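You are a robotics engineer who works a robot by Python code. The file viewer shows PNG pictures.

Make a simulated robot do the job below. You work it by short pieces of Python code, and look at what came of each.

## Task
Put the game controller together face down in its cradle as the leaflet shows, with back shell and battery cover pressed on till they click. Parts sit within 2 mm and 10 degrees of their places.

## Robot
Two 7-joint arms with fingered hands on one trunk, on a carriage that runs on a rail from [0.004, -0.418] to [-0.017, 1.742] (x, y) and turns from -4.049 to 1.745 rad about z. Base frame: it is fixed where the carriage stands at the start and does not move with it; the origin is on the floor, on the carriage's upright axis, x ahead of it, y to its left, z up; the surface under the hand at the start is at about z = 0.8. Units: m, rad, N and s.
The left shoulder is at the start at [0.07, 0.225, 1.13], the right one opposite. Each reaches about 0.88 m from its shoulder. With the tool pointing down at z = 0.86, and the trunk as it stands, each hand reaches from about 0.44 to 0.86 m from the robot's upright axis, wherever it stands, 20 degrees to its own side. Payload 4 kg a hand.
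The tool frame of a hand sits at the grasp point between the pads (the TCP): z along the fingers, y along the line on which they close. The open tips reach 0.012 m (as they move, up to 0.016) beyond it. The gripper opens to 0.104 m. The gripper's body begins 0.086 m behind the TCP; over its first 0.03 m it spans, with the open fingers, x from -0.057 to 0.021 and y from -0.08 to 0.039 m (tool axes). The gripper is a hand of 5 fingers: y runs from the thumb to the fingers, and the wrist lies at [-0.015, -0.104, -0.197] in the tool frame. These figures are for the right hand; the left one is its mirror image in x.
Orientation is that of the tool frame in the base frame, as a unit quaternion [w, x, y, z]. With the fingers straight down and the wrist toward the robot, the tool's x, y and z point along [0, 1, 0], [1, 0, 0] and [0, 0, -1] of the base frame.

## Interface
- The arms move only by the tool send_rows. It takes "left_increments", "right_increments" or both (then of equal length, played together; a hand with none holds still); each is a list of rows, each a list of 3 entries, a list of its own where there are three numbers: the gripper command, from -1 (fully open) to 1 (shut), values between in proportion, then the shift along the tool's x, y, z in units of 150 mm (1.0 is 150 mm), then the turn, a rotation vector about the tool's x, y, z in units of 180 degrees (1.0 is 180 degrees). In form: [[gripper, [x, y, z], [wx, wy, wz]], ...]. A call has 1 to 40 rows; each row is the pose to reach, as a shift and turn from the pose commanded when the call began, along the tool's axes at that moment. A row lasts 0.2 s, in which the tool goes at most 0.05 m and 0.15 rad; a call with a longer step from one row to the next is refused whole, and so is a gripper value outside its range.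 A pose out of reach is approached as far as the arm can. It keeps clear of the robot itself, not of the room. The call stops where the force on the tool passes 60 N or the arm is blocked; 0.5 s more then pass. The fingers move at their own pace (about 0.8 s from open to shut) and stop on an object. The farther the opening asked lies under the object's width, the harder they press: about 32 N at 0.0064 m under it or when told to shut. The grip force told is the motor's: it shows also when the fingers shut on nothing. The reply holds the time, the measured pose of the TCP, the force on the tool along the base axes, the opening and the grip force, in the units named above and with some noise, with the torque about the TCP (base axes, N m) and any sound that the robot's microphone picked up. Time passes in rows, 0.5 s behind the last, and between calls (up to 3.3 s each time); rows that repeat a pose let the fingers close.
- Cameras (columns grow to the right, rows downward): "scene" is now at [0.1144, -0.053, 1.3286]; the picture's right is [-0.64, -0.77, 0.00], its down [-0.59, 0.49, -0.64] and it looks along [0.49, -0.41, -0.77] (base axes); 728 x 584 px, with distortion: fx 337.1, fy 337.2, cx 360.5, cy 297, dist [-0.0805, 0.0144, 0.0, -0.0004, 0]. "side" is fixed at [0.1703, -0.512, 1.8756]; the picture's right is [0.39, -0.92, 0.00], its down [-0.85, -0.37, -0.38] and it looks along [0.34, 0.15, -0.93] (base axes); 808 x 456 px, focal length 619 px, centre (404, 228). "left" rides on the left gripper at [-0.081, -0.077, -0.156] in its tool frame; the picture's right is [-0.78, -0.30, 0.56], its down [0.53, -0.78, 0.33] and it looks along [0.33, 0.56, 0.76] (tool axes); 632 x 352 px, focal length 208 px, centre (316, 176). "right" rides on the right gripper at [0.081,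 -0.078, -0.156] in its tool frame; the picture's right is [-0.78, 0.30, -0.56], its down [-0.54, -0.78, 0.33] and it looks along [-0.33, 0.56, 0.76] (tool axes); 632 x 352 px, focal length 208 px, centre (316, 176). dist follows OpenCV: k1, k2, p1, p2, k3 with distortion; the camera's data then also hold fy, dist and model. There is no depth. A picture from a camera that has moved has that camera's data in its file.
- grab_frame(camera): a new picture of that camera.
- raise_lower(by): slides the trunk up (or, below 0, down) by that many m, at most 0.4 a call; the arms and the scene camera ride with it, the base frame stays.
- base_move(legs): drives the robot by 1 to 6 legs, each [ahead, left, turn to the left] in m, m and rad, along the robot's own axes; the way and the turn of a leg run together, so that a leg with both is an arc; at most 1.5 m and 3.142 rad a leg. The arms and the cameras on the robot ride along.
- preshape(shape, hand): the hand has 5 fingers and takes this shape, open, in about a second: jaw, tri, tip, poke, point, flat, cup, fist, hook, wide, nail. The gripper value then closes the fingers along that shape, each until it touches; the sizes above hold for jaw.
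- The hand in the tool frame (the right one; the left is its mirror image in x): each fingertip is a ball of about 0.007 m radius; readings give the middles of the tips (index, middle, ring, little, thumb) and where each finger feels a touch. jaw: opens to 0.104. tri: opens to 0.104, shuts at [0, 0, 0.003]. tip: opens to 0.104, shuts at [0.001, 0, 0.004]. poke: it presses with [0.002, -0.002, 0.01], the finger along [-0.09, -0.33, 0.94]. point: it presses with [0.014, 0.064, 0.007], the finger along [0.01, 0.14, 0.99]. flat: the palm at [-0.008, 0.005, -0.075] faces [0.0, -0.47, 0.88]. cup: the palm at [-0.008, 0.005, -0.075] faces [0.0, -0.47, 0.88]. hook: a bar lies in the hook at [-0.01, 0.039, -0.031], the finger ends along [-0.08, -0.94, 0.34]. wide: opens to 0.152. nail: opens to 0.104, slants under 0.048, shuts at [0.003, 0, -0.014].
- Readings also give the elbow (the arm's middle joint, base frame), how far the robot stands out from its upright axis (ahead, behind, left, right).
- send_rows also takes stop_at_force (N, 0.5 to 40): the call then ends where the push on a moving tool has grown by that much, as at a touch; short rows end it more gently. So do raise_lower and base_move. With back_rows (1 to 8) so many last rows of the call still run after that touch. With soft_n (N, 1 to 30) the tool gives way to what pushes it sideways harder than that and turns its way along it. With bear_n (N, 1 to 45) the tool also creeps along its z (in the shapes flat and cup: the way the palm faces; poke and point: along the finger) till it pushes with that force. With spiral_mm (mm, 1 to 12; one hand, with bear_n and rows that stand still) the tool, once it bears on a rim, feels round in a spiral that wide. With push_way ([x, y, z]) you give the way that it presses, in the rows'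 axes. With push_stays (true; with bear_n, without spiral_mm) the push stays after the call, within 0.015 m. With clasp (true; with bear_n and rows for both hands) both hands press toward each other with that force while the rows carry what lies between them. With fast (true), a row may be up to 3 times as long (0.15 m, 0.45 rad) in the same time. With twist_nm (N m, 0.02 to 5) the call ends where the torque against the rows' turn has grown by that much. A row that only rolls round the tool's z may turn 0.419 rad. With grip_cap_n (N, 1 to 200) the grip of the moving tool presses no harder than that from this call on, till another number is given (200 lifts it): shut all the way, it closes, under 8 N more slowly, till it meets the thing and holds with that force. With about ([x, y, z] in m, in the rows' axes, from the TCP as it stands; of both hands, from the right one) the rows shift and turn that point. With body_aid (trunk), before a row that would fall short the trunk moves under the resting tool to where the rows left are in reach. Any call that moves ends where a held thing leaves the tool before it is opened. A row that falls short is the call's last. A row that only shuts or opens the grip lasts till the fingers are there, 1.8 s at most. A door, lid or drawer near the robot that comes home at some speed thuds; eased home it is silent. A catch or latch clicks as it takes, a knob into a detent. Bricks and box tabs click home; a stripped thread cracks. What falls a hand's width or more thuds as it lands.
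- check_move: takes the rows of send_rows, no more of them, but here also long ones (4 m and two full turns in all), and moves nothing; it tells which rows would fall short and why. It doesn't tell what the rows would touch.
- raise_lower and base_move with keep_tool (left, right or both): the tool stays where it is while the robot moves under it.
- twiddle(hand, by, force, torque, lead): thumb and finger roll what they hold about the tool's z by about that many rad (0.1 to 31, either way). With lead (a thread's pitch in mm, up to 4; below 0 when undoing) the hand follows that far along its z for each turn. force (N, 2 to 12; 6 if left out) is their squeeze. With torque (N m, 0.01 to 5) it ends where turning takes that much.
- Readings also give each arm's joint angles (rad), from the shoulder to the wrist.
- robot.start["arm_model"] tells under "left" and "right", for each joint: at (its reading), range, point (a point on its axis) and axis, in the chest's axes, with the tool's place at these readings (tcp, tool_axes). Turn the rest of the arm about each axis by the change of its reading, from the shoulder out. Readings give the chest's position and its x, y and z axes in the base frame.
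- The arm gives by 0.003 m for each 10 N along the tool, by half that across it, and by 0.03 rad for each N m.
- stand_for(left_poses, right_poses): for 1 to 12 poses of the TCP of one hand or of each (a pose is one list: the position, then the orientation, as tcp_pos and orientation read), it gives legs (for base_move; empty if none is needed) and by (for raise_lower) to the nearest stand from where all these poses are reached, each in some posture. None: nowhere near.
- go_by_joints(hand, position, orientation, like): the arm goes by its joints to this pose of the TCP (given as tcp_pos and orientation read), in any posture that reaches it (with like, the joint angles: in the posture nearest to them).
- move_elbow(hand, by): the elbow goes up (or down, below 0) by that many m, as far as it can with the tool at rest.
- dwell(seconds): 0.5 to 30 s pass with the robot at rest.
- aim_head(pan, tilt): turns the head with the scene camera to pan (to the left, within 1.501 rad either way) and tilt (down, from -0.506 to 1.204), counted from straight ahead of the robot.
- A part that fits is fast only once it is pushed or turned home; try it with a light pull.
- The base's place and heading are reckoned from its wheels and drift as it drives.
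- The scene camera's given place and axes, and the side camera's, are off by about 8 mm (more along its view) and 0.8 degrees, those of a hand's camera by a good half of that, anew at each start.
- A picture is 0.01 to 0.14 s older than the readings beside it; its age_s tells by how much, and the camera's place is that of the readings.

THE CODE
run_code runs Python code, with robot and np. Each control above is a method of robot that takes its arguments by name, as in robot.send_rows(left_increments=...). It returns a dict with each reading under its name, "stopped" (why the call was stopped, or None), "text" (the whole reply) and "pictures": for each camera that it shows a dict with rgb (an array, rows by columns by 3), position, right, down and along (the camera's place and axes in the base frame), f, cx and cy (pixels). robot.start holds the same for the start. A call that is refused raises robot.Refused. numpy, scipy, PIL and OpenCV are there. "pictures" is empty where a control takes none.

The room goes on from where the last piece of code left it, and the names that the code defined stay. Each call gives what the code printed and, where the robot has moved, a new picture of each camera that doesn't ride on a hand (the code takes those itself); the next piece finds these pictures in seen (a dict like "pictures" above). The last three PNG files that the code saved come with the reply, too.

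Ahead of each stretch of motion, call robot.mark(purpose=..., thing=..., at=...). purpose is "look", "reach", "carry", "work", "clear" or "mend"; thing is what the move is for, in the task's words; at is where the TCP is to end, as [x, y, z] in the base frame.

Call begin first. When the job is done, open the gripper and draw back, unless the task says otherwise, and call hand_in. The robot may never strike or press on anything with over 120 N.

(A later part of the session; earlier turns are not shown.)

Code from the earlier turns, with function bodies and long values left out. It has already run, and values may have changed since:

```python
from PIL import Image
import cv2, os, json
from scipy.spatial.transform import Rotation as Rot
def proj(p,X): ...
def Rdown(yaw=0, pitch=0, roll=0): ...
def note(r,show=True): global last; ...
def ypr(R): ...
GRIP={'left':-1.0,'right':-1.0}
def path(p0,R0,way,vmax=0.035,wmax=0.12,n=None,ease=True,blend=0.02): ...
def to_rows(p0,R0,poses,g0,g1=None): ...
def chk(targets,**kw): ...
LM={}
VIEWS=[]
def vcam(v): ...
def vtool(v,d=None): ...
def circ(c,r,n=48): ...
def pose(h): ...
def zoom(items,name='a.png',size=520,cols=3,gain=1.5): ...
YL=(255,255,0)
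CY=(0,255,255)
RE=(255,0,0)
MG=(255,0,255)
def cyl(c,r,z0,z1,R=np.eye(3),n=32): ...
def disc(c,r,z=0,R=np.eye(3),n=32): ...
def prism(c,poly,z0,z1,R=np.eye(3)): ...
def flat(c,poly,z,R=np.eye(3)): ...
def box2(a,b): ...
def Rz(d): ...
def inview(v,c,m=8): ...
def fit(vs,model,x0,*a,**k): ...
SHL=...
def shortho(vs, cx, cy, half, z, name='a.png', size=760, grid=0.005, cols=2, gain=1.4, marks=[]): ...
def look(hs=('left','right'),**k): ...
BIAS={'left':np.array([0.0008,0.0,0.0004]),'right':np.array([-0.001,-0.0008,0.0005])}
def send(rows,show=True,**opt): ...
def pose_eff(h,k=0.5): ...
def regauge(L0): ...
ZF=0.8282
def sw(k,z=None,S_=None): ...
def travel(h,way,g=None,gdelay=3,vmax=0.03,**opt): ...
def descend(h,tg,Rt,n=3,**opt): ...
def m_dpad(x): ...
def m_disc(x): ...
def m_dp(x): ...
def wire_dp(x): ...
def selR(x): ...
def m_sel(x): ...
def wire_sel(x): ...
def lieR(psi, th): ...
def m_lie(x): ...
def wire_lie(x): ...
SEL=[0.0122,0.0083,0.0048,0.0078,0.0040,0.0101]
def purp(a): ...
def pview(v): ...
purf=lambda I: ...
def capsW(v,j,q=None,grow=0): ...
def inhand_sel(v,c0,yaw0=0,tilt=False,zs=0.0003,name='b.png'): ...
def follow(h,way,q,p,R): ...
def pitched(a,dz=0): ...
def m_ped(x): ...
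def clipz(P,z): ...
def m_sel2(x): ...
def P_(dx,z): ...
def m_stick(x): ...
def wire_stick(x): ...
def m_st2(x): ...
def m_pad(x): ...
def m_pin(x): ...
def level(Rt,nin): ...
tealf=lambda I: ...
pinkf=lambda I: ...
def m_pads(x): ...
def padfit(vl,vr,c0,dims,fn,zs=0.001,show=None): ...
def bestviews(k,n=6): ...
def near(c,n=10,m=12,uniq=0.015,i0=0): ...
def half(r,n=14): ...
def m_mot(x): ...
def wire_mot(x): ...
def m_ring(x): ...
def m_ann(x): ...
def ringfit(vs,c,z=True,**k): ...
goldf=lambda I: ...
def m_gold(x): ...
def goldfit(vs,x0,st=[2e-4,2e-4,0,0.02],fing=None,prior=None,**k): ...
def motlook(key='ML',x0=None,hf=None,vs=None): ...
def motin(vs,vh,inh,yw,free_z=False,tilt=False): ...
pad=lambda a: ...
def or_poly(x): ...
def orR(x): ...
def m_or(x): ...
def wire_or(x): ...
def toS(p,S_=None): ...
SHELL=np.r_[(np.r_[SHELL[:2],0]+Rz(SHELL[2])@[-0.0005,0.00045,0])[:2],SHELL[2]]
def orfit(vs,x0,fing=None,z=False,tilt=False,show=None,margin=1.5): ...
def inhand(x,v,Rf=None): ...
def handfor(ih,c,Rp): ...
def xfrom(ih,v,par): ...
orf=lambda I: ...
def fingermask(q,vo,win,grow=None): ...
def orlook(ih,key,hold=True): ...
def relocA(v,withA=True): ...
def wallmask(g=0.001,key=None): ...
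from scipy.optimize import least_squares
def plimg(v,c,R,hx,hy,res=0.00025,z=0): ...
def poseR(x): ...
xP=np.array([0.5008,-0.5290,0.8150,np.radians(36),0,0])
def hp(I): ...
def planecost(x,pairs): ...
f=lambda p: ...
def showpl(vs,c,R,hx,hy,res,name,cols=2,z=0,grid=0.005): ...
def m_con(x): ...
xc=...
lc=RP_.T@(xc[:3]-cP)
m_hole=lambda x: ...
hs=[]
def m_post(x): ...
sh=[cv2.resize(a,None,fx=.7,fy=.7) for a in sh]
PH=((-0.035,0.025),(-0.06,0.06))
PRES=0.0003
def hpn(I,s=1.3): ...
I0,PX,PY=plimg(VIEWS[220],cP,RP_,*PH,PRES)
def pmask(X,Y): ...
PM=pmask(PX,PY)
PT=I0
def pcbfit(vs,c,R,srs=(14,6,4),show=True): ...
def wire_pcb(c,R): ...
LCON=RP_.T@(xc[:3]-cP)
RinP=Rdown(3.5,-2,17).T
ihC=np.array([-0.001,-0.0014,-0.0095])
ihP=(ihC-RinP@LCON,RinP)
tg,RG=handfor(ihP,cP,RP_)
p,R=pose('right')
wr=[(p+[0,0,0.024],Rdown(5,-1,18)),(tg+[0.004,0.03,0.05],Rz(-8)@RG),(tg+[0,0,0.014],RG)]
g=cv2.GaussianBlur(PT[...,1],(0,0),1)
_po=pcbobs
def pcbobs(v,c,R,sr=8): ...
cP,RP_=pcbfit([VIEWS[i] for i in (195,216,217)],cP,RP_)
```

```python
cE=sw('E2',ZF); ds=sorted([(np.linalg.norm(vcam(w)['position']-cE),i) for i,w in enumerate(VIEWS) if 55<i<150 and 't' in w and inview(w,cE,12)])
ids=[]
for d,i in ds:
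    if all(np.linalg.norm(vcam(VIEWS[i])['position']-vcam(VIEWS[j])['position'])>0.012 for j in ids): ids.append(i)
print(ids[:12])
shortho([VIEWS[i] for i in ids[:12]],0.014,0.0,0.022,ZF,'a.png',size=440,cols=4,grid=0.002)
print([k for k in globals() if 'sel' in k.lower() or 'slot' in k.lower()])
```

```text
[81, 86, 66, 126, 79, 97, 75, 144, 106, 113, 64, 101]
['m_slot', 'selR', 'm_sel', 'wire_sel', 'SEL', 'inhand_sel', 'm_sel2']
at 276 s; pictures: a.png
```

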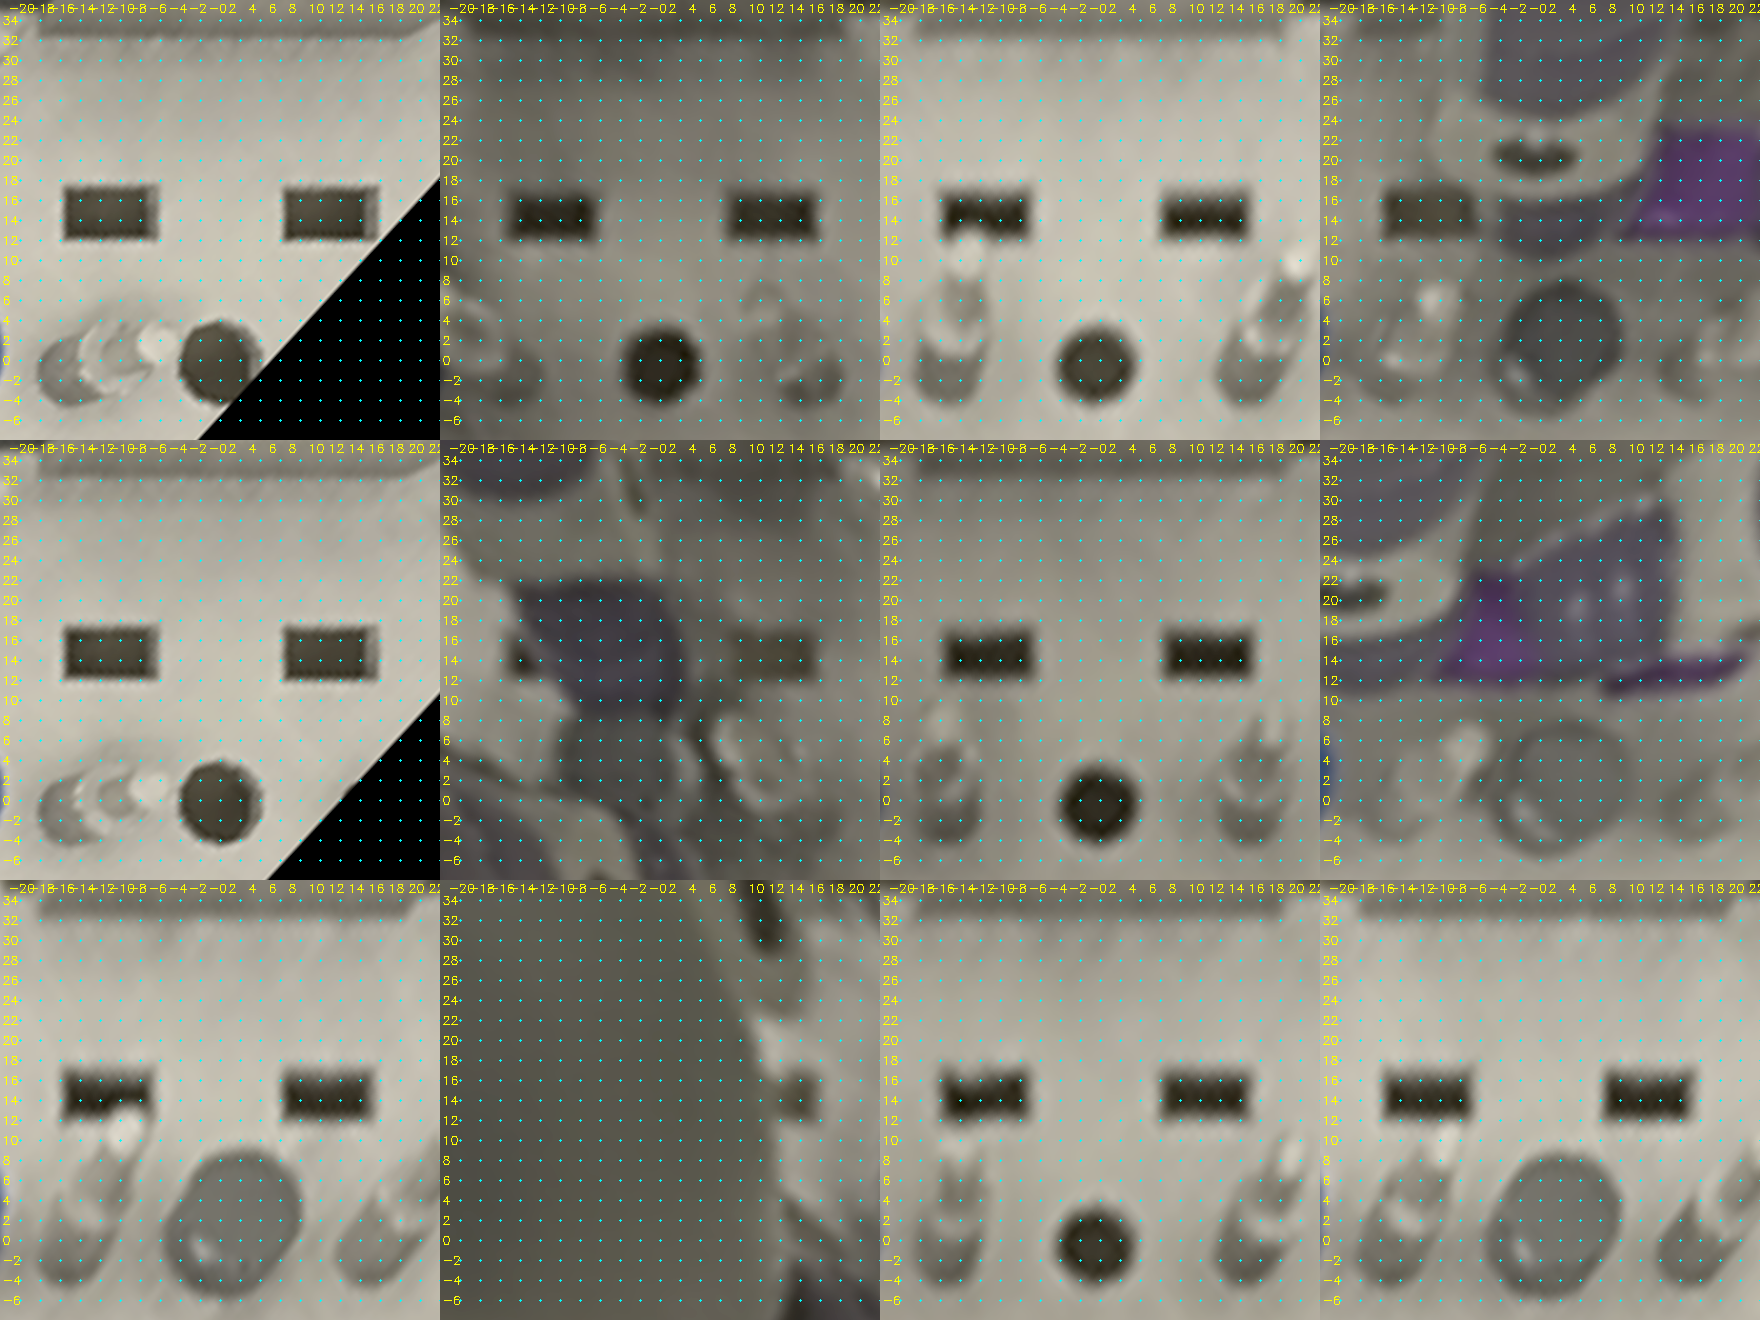

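```python
LCON=np.array([-0.0180,0.0001,0.0058]); ihP=(ihC-RinP@LCON,RinP)
tg,RG=handfor(ihP,cP,RP_); print(tg,ypr(RG))
p,R=pose('right')
wr=[(p+[0,0,0.024],Rdown(5,-1,18)),(tg+[0.004,0.03,0.05],Rz(-8)@RG),(tg+[0,0,0.013],RG)]
robot.mark(purpose='reach',thing='circuit board',at=[float(a) for a in tg])
r=travel('right',wr)
look(('right',),n=6); vr=VIEWS[-1]
c,R_=pcbfit([vr],cP,RP_); print((c-cP)*1000,np.degrees(Rot.from_matrix(R_@RP_.T).as_rotvec()))
zoom([(vr,c+R_@LCON,0.03,wire_pcb(c,R_)),(vr,c,0.09,wire_pcb(c,R_))],'a.png',size=700,cols=2)
```

```text
[ 0.4851 -0.5358  0.8145] [39.4471  6.522  17.362 ]
t 278.1 stopped: None
  right [0.4853, -0.5379, 0.8276] F [0.3, -0.5, -0.4] T [-0.02, 0.01, -0.01] open 0.017 gf 0.1 tips [0.0029, 0.0157, -0.0131] [0.0024, -0.0157, -0.0152]
right view 260 tool [ 0.4859 -0.537   0.8286] [39.57  6.3  17.43] n,res,sd 19 0.15 0.08 vs cmd [-0.9 -0.7 -0.3]
pcb n [86] res px 0.05 sd [0.08 0.05 0.21] [0.18 0.21 0.07]
[-0.1127 -0.093   0.4079] [-0.0692  0.1471  0.0102]
at 278 s; pictures: scene, side, a.png
```

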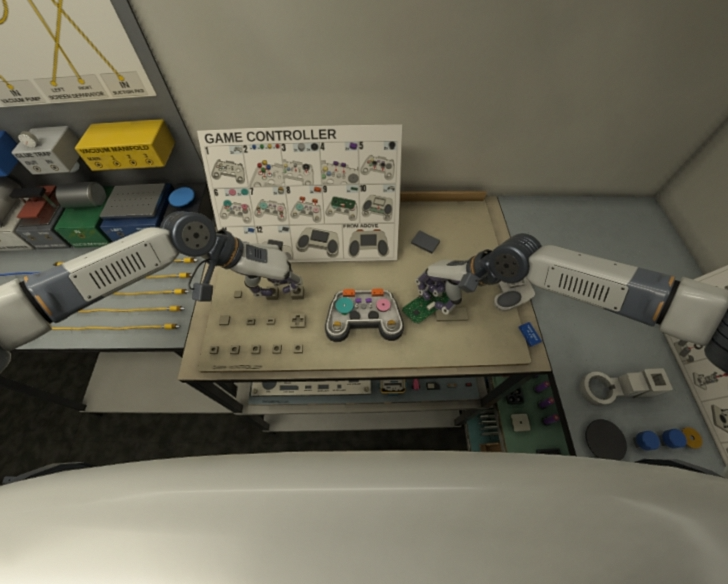

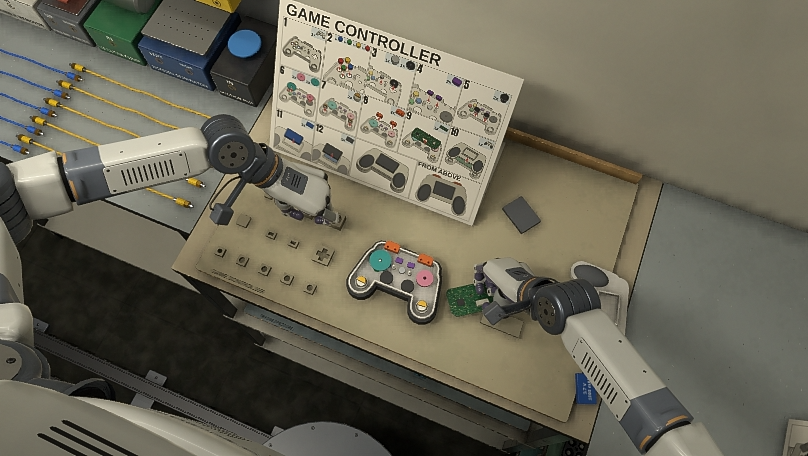

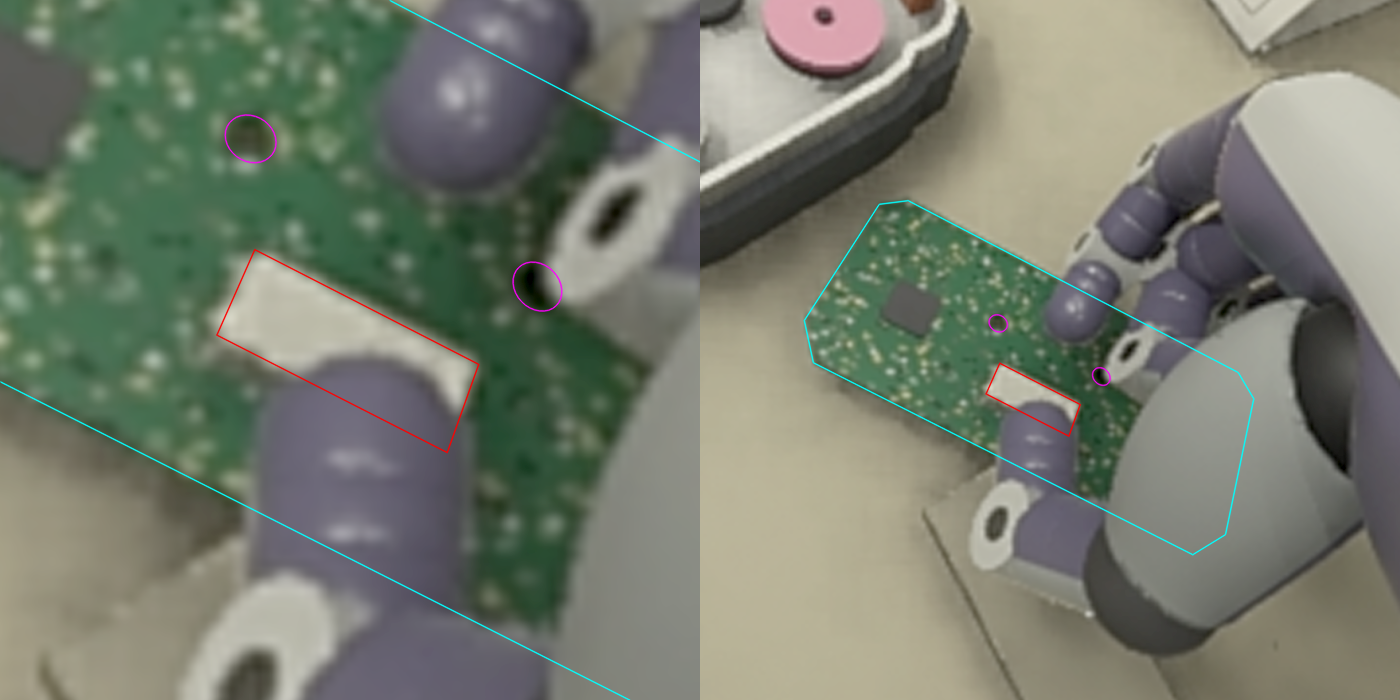

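```python
tg,RG=handfor(ihP,cP+[0,0,0.0002],RP_)
e=descend('right',tg,RG,n=3,stop_at_force=2.5)
vr=VIEWS[-1]; p,R=vtool(vr)
c,R_=pcbfit([vr],cP,RP_); print((c-cP)*1000); print('connector in hand',R.T@(c+R_@LCON-p)*1000,ypr((R.T@R_).T))
zoom([(vr,c+R_@LCON,0.03,wire_pcb(c,R_)),(vr,c+R_@LCON,0.03,[])],'a.png',size=700,cols=2)
```

```text
t 279.2 stopped: None
  right [0.483, -0.5366, 0.8146] F [1.0, 0.3, -0.5] T [0.04, 0.03, 0.0] open 0.017 gf 0.0 tips [0.0029, 0.0157, -0.0131] [0.0024, -0.0157, -0.0152]
right view 261 tool [ 0.4841 -0.5349  0.8141] [39.56  6.68 17.02] n,res,sd 14 0.15 0.11 vs cmd [-2.   0.9 -1.1]
err [ 1.01 -0.91  0.57]
pcb n [65] res px 0.04 sd [0.11 0.08 0.31] [0.22 0.21 0.06]
[-0.3244 -0.3412  0.9283]
connector in hand [ -1.988   -1.7923 -11.2378] [ 3.6401 -2.3088 16.5795]
at 279 s; pictures: scene, side, a.png
```

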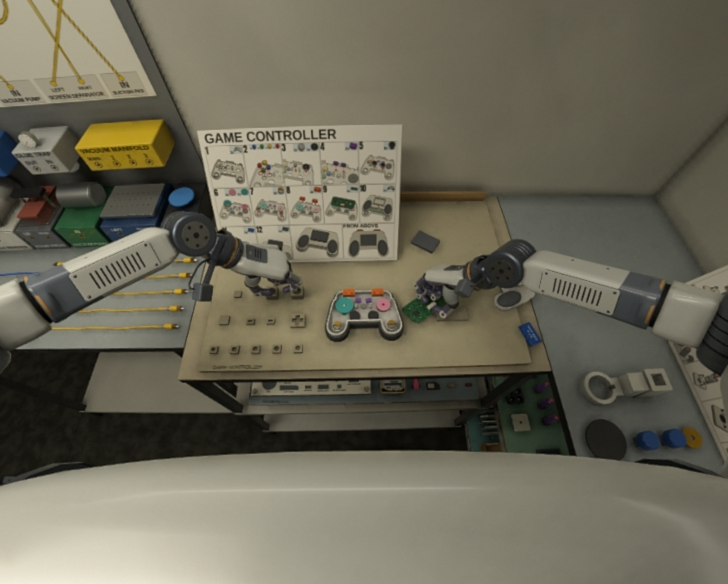

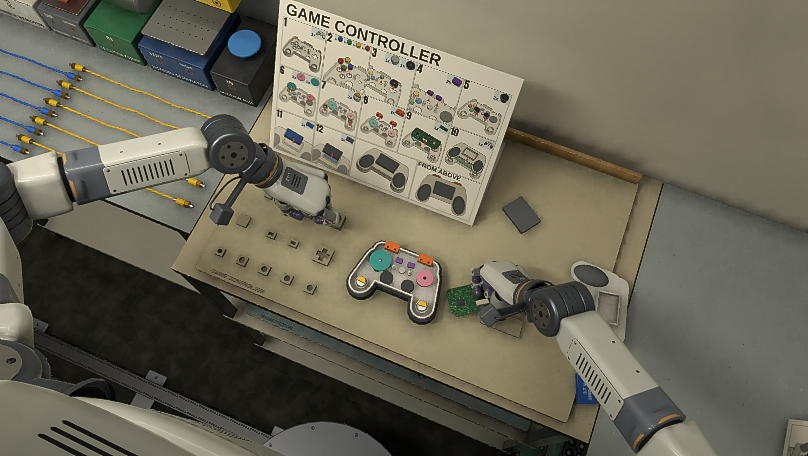

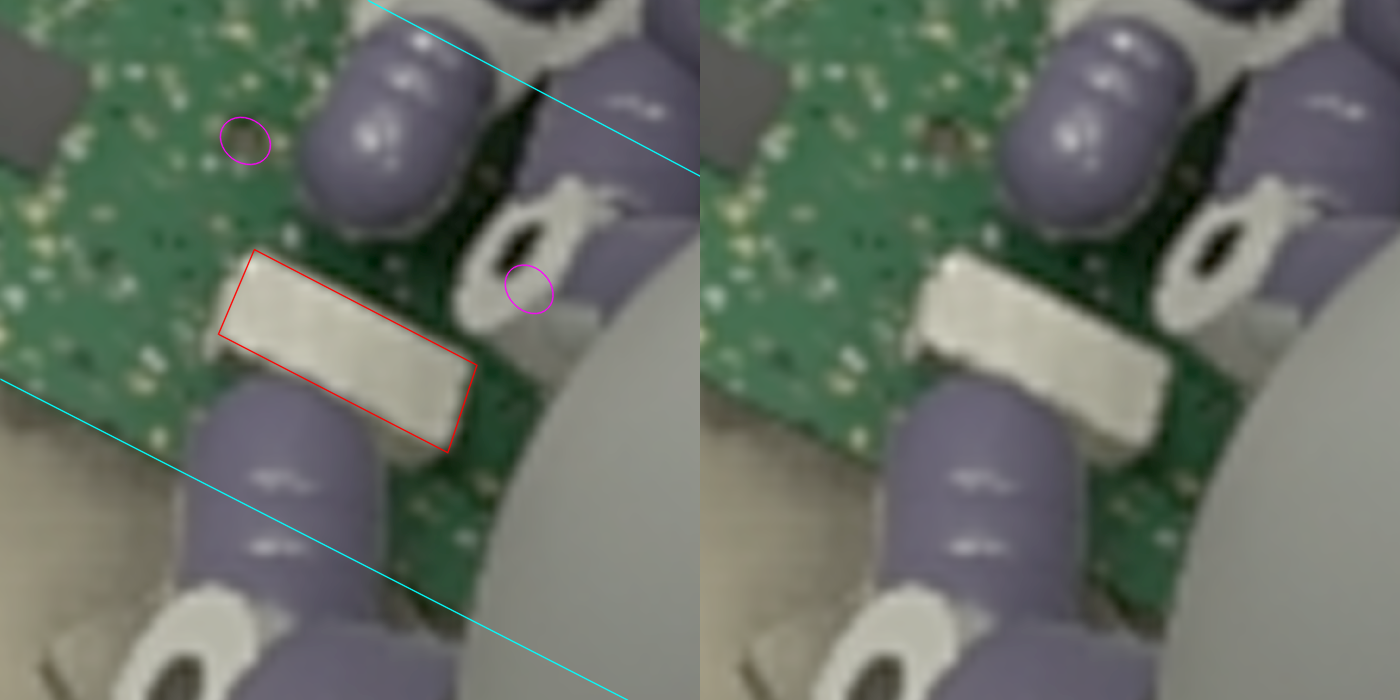

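```python
for k in LM:
    X=LM[k]['X']; l=RP_.T@(X-cP)
    if -0.04<l[0]<0.03 and abs(l[1])<0.065 and abs(l[2])<0.012: LM[k]['gone']=True; print(k,end=' ')
d=np.array([0.0008,-0.0008,0.0005])
r=send({'right_increments':to_rows(p,R,[(p+d,R)],GRIP['right'])+to_rows(p,R,[(p+d,R)]*4,1.0)},grip_cap_n=6)
look(('right',),n=6); vr=VIEWS[-1]; p,R=vtool(vr)
c,R_=pcbfit([vr],cP,RP_); print((c-cP)*1000); print('connector in hand',R.T@(c+R_@LCON-p)*1000,ypr((R.T@R_).T)); ihP=(R.T@(c-p),R.T@R_)
def pcbin(ih,vs=None):
    v=VIEWS[-1]; p,R=vtool(v); c,R_=pcbfit([v] if vs is None else vs,p+R@ih[0],R@ih[1])
    print('connector in hand',(R.T@(c+R_@LCON-p)*1000).round(2),ypr((R.T@R_).T).round(2)); return (R.T@(c-p),R.T@R_),c,R_
if last['right_opening']>0.0012 and last.get('right_touch'):
    robot.mark(purpose='carry',thing='circuit board',at=[0.4645,-0.387,0.835])
    r=send({'right_increments':to_rows(p,R,[(p+[0,0,dz],R) for dz in (0.002,0.006,0.011,0.014)],GRIP['right'])})
    look(('right',),n=6); ih2,c,R_=pcbin(ihP)
v=VIEWS[-1]; zoom([(v,c+R_@LCON,0.03,wire_pcb(c,R_)),(v,c,0.09,wire_pcb(c,R_))],'a.png',size=700,cols=2)
```

```text
P0 P1 P2 P3 P4 P5 P6 P7 m134 ped0 t 281.2 stopped: None
  right [0.4856, -0.5367, 0.8132] F [0.2, 0.8, -1.1] T [0.01, 0.01, 0.01] open 0.0033 gf 6.1 tips [0.0028, 0.0078, -0.0128] [0.0018, -0.0118, -0.0154]
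  > left_mean force: [-0.2, 0.14, 0.03]
  > right_mean force: [0.31, 0.01, 0.12]
  > right_touch: [[-0.0016, 0.0022, -0.0079], -, -, -, [-0.0025, -0.0068, -0.0081]]
right view 262 tool [ 0.4854 -0.5358  0.8155] [39.53  6.76 16.87] n,res,sd 12 0.14 0.1 vs cmd [-1.5  0.8 -0.2]
pcb n [68] res px 0.03 sd [0.09 0.07 0.29] [0.22 0.2  0.06]
[-2.1074  0.7101  1.0186]
connector in hand [-1.0646 -2.8386 -9.4239] [-3.4131 -2.0944 17.8852]
t 282.5 stopped: None
  right [0.4851, -0.5371, 0.8271] F [0.6, 0.2, -0.7] T [0.01, -0.01, 0.0] open 0.0033 gf 5.8 tips [0.0028, 0.0078, -0.0128] [0.0029, -0.0121, -0.0145]
  > right_touch: [[-0.0006, 0.002, -0.0085], -, -, -, [-0.0008, -0.0065, -0.0075]]
right view 263 tool [ 0.4855 -0.5359  0.8291] [39.56  6.7  17.01] n,res,sd 19 0.13 0.09 vs cmd [-1.4  0.7 -0.7]
pcb n [68] res px 0.04 sd [0.1  0.08 0.31] [0.22 0.21 0.06]
connector in hand [-0.84 -2.88 -9.32] [ 0.38 -2.47 17.05]
at 283 s; pictures: scene, side, a.png
```

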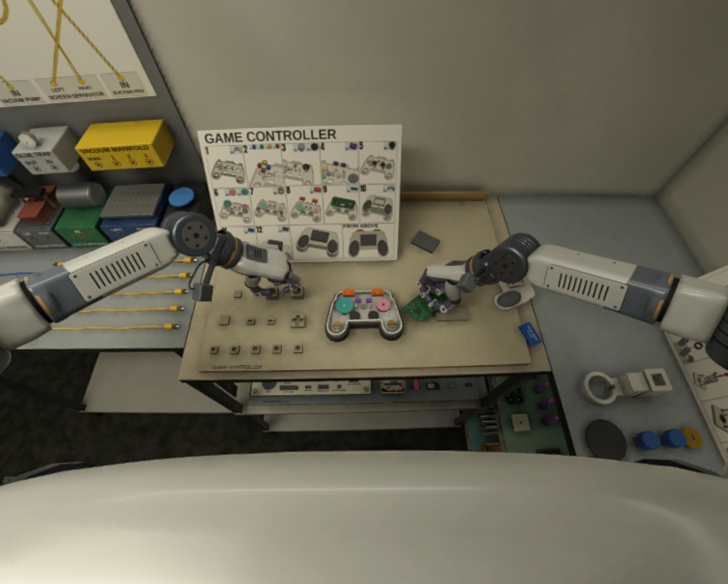

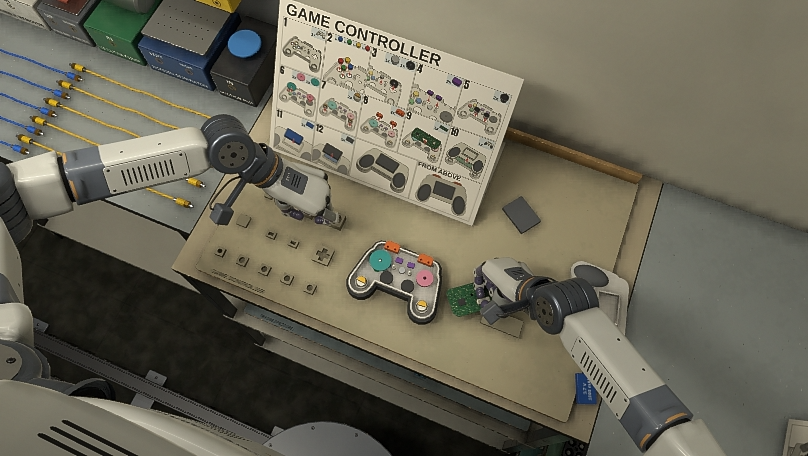

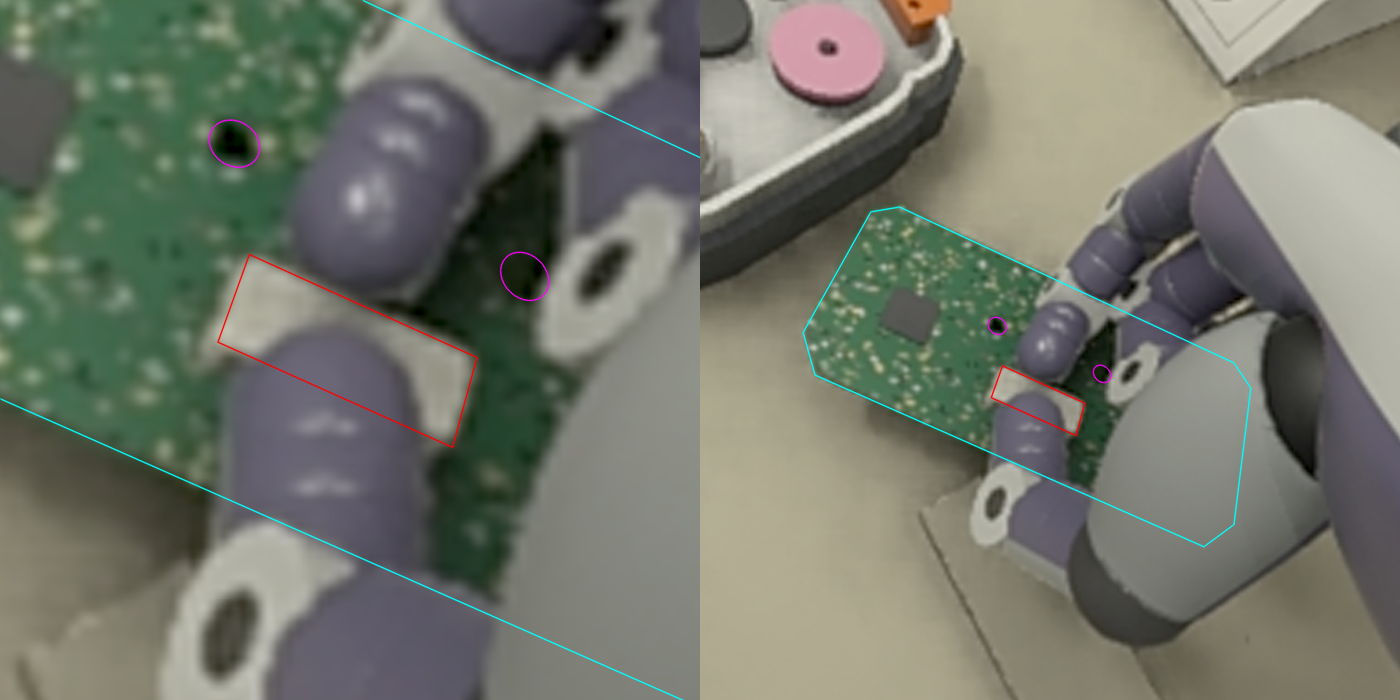

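```python
SHL['PCB']=(-0.0019,0.0001)
ihP=ih2; tP=sw('PCB',ZF+0.0105)
ph,Rh=handfor(ihP,tP+[0,0,0.0145],Rz(SHELL[2])); print(ph,ypr(Rh))
p,R=pose('right')
wr=[(p+[0,0.002,0.036],Rdown(35,1,17)),(ph+[0.002,-0.012,0.010],Rz(3)@Rh),(ph,Rh)]
r=travel('right',wr,vmax=0.02)
look(n=6)
def pcblook(ih):
    vl,vr=VIEWS[-2],VIEWS[-1]; ih,c,R_=pcbin(ih,[vl,vr])
    rv=np.degrees(Rot.from_matrix(R_@Rz(-SHELL[2])).as_rotvec())
    print('board vs seat',((c-tP)*1000).round(2),'rot',rv.round(2),'holes',[((c+R_@[0,s*0.015,-0.002]-sw((-0.0019,0.0001+s*0.015),ZF+0.0157))*1000).round(2) for s in (1,-1)])
    pins=[(circ(sw((-0.0019,0.0001+s*0.015),ZF+0.0157),0.00175),YL) for s in (1,-1)]
    zoom([(v,c+[-0.006,0,0],h,wire_pcb(c,R_)+pins) for h in (0.075,0.028) for v in (vl,vr)],'a.png',size=640,cols=2)
    return ih,c,R_
ihP,c,R_=pcblook(ihP)
```

```text
[ 0.4668 -0.3841  0.8505] [ 0.8715 -2.4652 17.0475]
t 285.3 stopped: None
  right [0.4671, -0.3833, 0.8501] F [-0.1, 0.2, -0.8] T [0.02, 0.01, 0.01] open 0.0033 gf 6.6 tips [0.0028, 0.0078, -0.0128] [0.0029, -0.0121, -0.0145]
  > right_touch: [[-0.0009, 0.0016, -0.0082], -, -, -, [-0.0007, -0.0068, -0.0087]]
left view 264 tool [ 0.4913 -0.2106  0.8738] [-80.33  -0.32   0.06] n,res,sd 42 0.07 0.1 vs cmd [-1.2 -0.7 -1.3]
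right view 265 tool [ 0.469  -0.3833  0.8509] [ 0.75 -2.3  17.31] n,res,sd 31 0.05 0.08 vs cmd [ 1.1  1.4 -0. ]
pcb n [76, 68] res px 0.06 sd [0.04 0.02 0.06] [0.09 0.11 0.05]
connector in hand [-0.99 -2.7  -8.57] [ 0.79 -2.35 16.61]
board vs seat [ 2.42  0.79 14.18] rot [ 0.7   0.06 -0.5 ] holes [array([2.55, 0.81, 7.17]), array([2.29, 0.81, 6.8 ])]
at 285 s; pictures: scene, side, a.png
```

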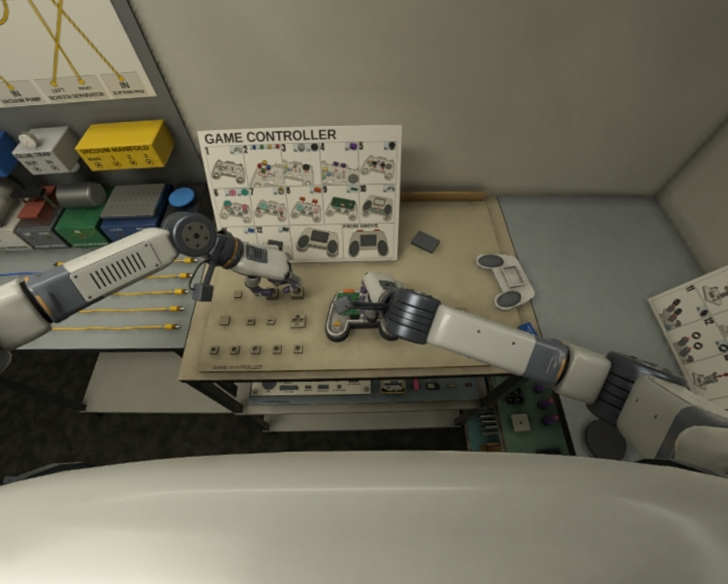

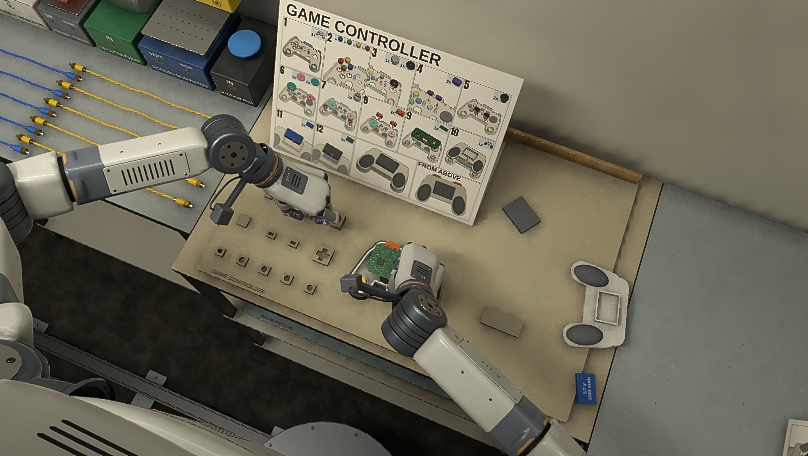

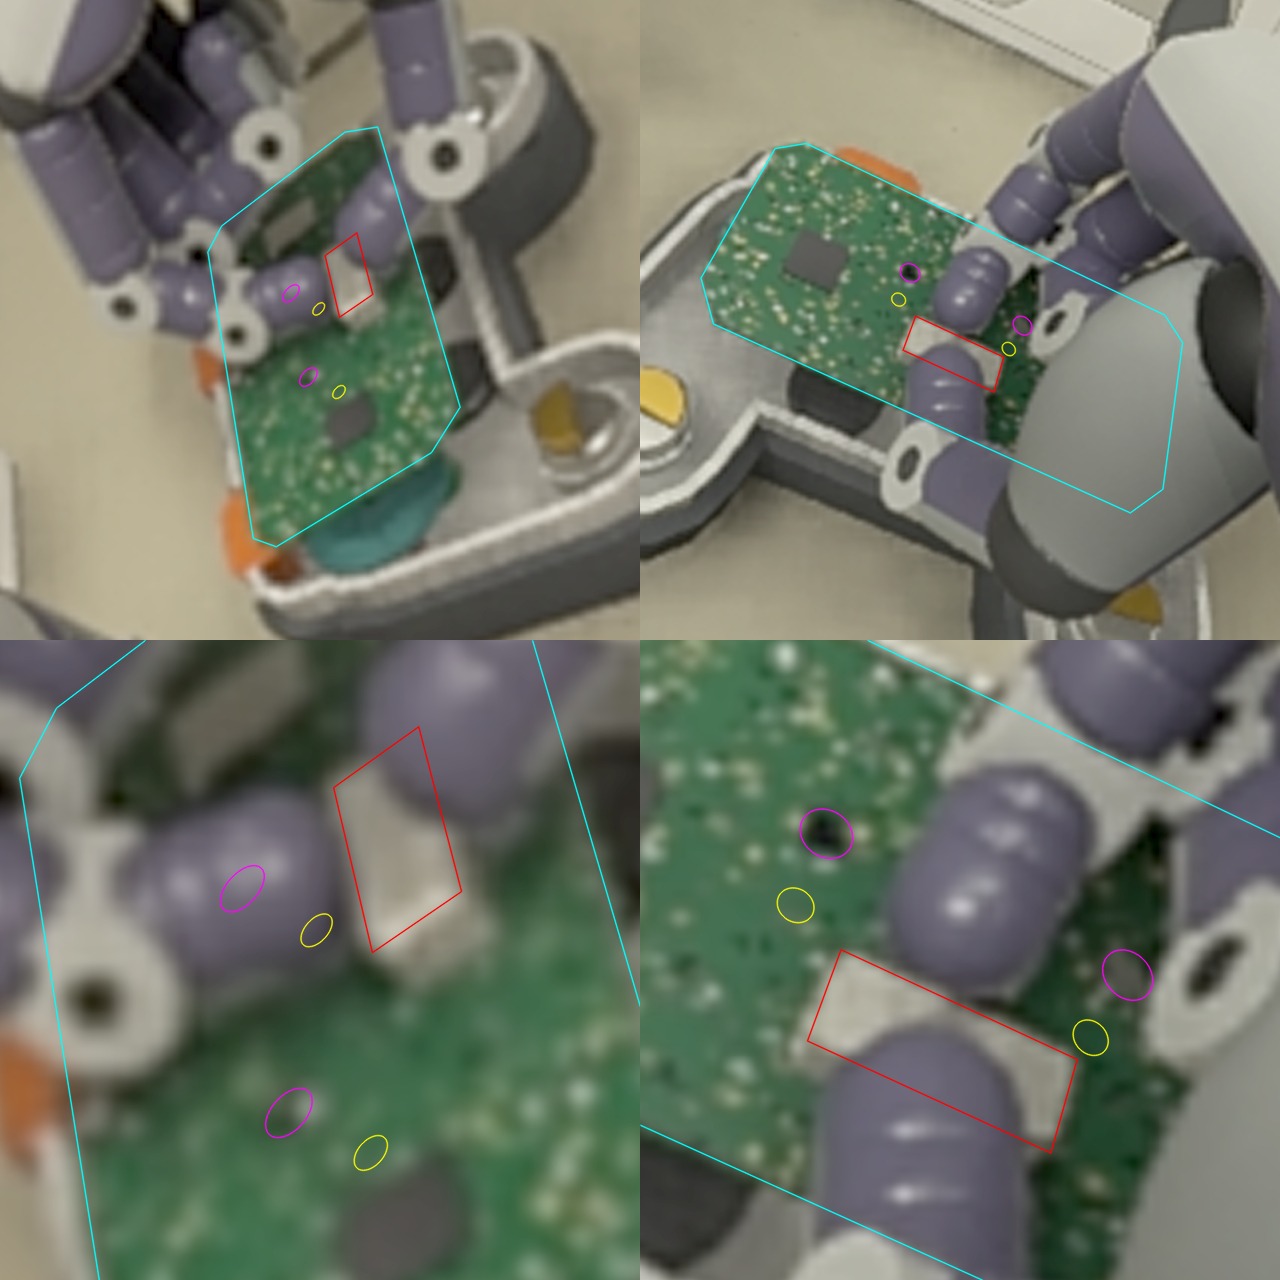

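```python
ZR=0.8392
def rimim(v,S_,res=0.0003): return plimg(v,np.r_[S_[:2],ZR],Rz(S_[2]),(-0.078,0.045),(-0.088,0.088),res)
I243,RX,RY=rimim(VIEWS[243],SHELL)
showpl([VIEWS[243],VIEWS[265],VIEWS[264],VIEWS[218]],np.r_[SHELL[:2],ZR],Rz(SHELL[2]),(-0.078,0.045),(-0.088,0.088),0.00019,'a.png')
for ids in ([243],[259],[265],[258],[264]):
    o=[]
    for k in ('S1','S2'):
        y=fit([VIEWS[i] for i in ids],m_disc,np.r_[sw(k,ZF+0.0048),0.0115,0.003],[2e-4,2e-4,0,0,0],iters=10,margin=1.5,verbose=False) if False else None
```

```text
at 285 s; pictures: a.png
```

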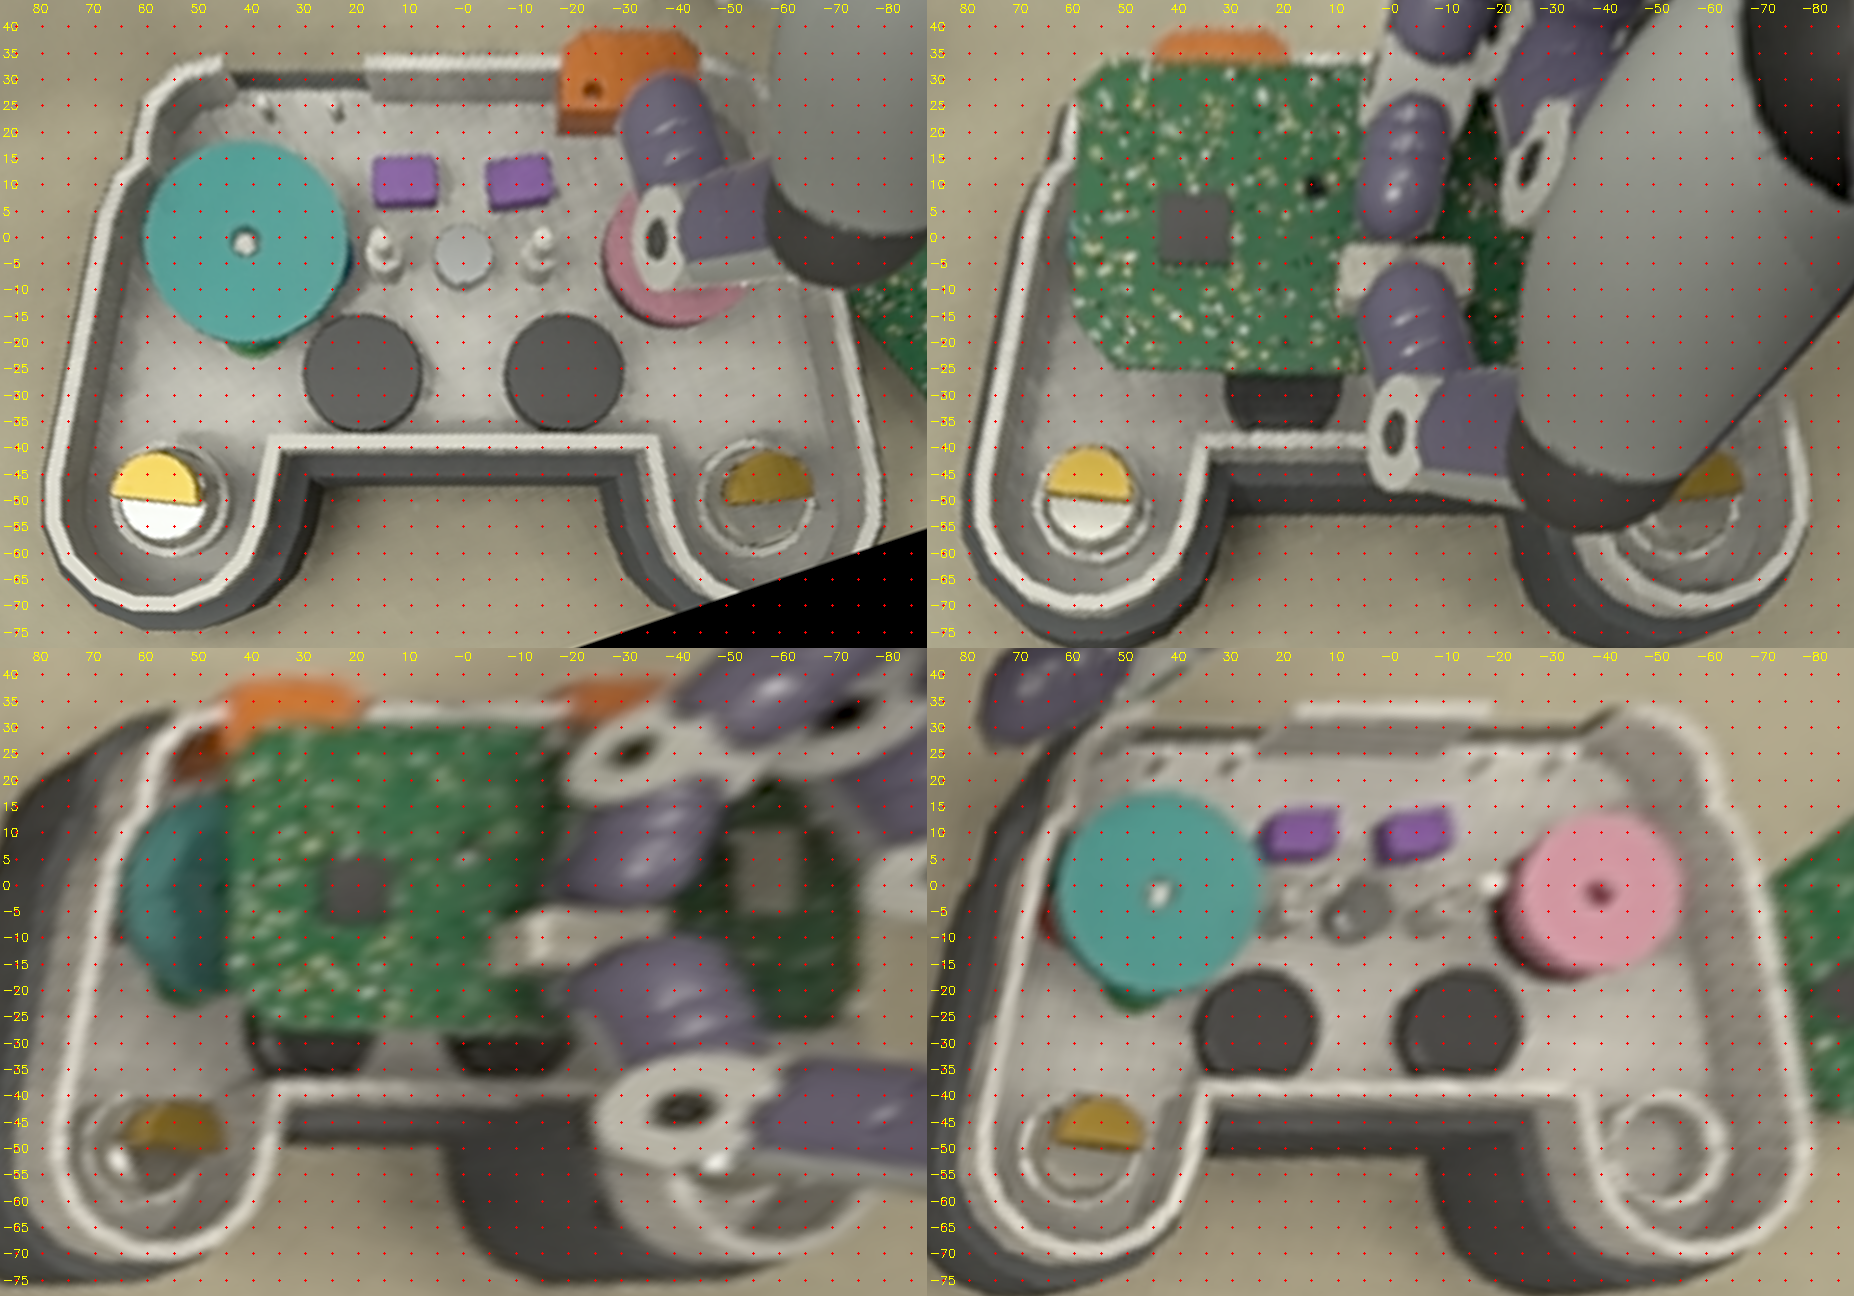

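```python
px=np.array([[463,442],[273,442],[262,535],[243,572],[212,596],[175,605],[135,603],[98,587],[68,555],[53,515],[53,480],[105,215],[118,180],[140,155],[150,110],[168,85],[195,68],[220,63]],float)
half_=np.c_[(237-px[:,1]),(463-px[:,0])]*0.00019
def resamp(P,ds=0.002,trim=0.002):
    o=[];n=[]
    for a,b in zip(P[:-1],P[1:]):
        L=np.linalg.norm(b-a); t=(b-a)/L; k=max(1,int((L-trim)/ds))
        for s in (np.arange(k)+.5)/k: o.append(a+t*(trim/2+s*(L-trim))); n.append([-t[1],t[0]])
    return np.array(o),np.array(n)
Pa,Na=resamp(half_); Pb,Nb=resamp(np.array([[0.033,0.0],[0.033,0.017]])); Pa=np.vstack([Pa,Pb]); Na=np.vstack([Na,Nb])
def ridge(v,W,N,w=0.0022):
    q=vcam(v); s=np.arange(-0.0048,0.00481,0.0001); T=np.cross(N,[0,0,1]); acc=0; ok=np.ones(len(W),bool)
    for t in (-0.0007,0,0.0007):
        P=W[:,None]+s[None,:,None]*N[:,None]+t*T[:,None]; uv=proj(q,P.reshape(-1,3)).reshape(len(W),len(s),2).astype(np.float32)
        ok&=(uv.min((1,2))>1)&(uv[...,0].max(1)<630)&(uv[...,1].max(1)<350); acc=acc+cv2.remap(q['f32'],uv[...,0],uv[...,1],cv2.INTER_CUBIC)/3
    g=acc.min(2); d=np.gradient(cv2.GaussianBlur(g,(7,1),1.5),axis=1); out=np.full(len(W),np.nan)
    for i in np.nonzero(ok)[0]:
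        a=15+np.argmax(d[i,15:52]); b=45+np.argmin(d[i,45:82]); wd=s[b]-s[a]
        if 0.0016<wd<0.0036 and min(d[i,a],-d[i,b])>1.2 and g[i,(a+b)//2]>120: out[i]=(s[a]+s[b])/2
    return out
def rimW(P,N,S_,z): R=Rz(S_[2]); return np.c_[P,0*P[:,0]]@R.T+np.r_[S_[:2],z],np.c_[N,0*N[:,0]]@R.T
off=np.nanmedian([ridge(VIEWS[i],*rimW(Pa,Na,SHELL,ZR)) for i in (243,241,237,235)],axis=0); ok=~np.isnan(off); print(ok.sum(),len(ok))
Pa2=(Pa+Na*np.nan_to_num(off)[:,None])[ok]; Na2=Na[ok]
RIM=np.vstack([Pa2,Pa2*[1,-1]]); RIMN=np.vstack([Na2,Na2*[1,-1]])
def rimfit(vs,S0=None,z=None,zfree=False,show=True):
    x=np.r_[SHELL if S0 is None else S0,ZR if z is None else z]
    for it in range(3):
        W,N=rimW(RIM,RIMN,x[:3],x[3]); A=[];b=[]; ns=[]
        for v in vs:
            o=ridge(v,W,N); k=~np.isnan(o); q=vcam(v); D=W[k]-q['position']; r_=W[k]-np.r_[x[:2],0]; ns.append(int(k.sum()))
            A.append(np.c_[N[k,0],N[k,1],(r_[:,0]*N[k,1]-r_[:,1]*N[k,0])*np.pi/180,-(D[:,:2]*N[k,:2]).sum(1)/D[:,2]*zfree]); b.append(o[k])
        A=np.vstack(A); b=np.concatenate(b); w=np.ones(len(b))
        for j in range(6): d=np.linalg.solve(A.T@(A*w[:,None])+np.diag([1e-3,1e-3,1e-9,1e-3]),A.T@(w*b)); w=1/(1+((A@d-b)/0.0002)**2)
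        x=x+d
    if show: print('rim',((x[:2]-SHELL[:2])*1000).round(2),'yaw',round(x[2],2),'z',round(x[3],4),ns,'mad',round(np.median(np.abs(A@d-b))*1000,2))
    return x
for ids in ([243,242,241,237,229,228,218],[243,242],[259,258],[265,264],[260,263,264,265]): y=rimfit([VIEWS[i] for i in ids],zfree=True)
```

```text
84 84
rim [-0.02 -0.2 ] yaw 0.42 z 0.8396 [137, 109, 137, 138, 123, 109, 124] mad 0.15
rim [-0.08 -0.28] yaw 0.36 z 0.8397 [137, 110] mad 0.15
rim [ 0.02 -0.51] yaw 0.53 z 0.8394 [118, 77] mad 0.1
rim [ 0.1  -0.47] yaw 0.47 z 0.8398 [97, 73] mad 0.12
rim [-0.01 -0.16] yaw 0.47 z 0.8398 [165, 162, 70, 97] mad 0.25
at 285 s; pictures: none, as the robot has not moved
```

```python
SHL['PCB']=(-0.0018,0.0); tP=sw('PCB',ZF+0.0105); ZR=0.8397
def pcblook(ih):
    vl,vr=VIEWS[-2],VIEWS[-1]; ih,c,R_=pcbin(ih,[vl,vr])
    rv=np.degrees(Rot.from_matrix(R_@Rz(-SHELL[2])).as_rotvec())
    print('board vs seat',((c-tP)*1000).round(2),'rot',rv.round(2),'holes',[((c+R_@[0,s*0.015,-0.002]-sw((-0.0018,s*0.015),ZF+0.0157))*1000).round(2) for s in (1,-1)])
    pins=[(circ(sw((-0.0018,s*0.015),ZF+0.0157),0.00175),YL) for s in (1,-1)]
    zoom([(v,c+[-0.006,0,0],h,wire_pcb(c,R_)+pins) for h in (0.075,0.028) for v in (vl,vr)],'a.png',size=640,cols=2)
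    return ih,c,R_
ph,Rh=handfor(ihP,tP+[0,0,0.0088],Rz(SHELL[2])); p,R=pose_eff('right'); print((ph-p)*1000,BIAS)
r=send({'right_increments':to_rows(p,R,path(p,R,[(ph,Rh)],n=3,ease=False),GRIP['right'])},stop_at_force=1.5)
look(n=6); ihP,c,R_=pcblook(ihP)
```

```text
[-1.1342 -0.589  -5.0418] {'left': array([-0.,  0., -0.]), 'right': array([-0.0014,  0.0005, -0.0008])}
t 286.3 stopped: None
  right [0.4672, -0.3845, 0.8449] F [-1.7, -0.1, 0.6] T [0.01, 0.0, 0.01] open 0.0033 gf 6.3 tips [0.0028, 0.0078, -0.0128] [0.0029, -0.0121, -0.0145]
  > right_touch: [[-0.0005, 0.0016, -0.008], -, -, -, [-0.0002, -0.0068, -0.0084]]
left view 266 tool [ 0.4913 -0.2105  0.8738] [-80.32  -0.33   0.09] n,res,sd 41 0.08 0.1 vs cmd [-1.2 -0.7 -1.3]
right view 267 tool [ 0.4671 -0.3841  0.8459] [ 1.32 -2.3  16.3 ] n,res,sd 30 0.04 0.08 vs cmd [0.3 1.3 0. ]
pcb n [78, 68] res px 0.06 sd [0.04 0.02 0.06] [0.1  0.12 0.06]
connector in hand [-1.07 -2.62 -8.36] [ 0.75 -2.27 16.48]
board vs seat [0.56 0.28 9.04] rot [-0.18 -0.03  0.08] holes [array([0.54, 0.28, 1.79]), array([0.59, 0.28, 1.89])]
at 286 s; pictures: scene, side, a.png
```

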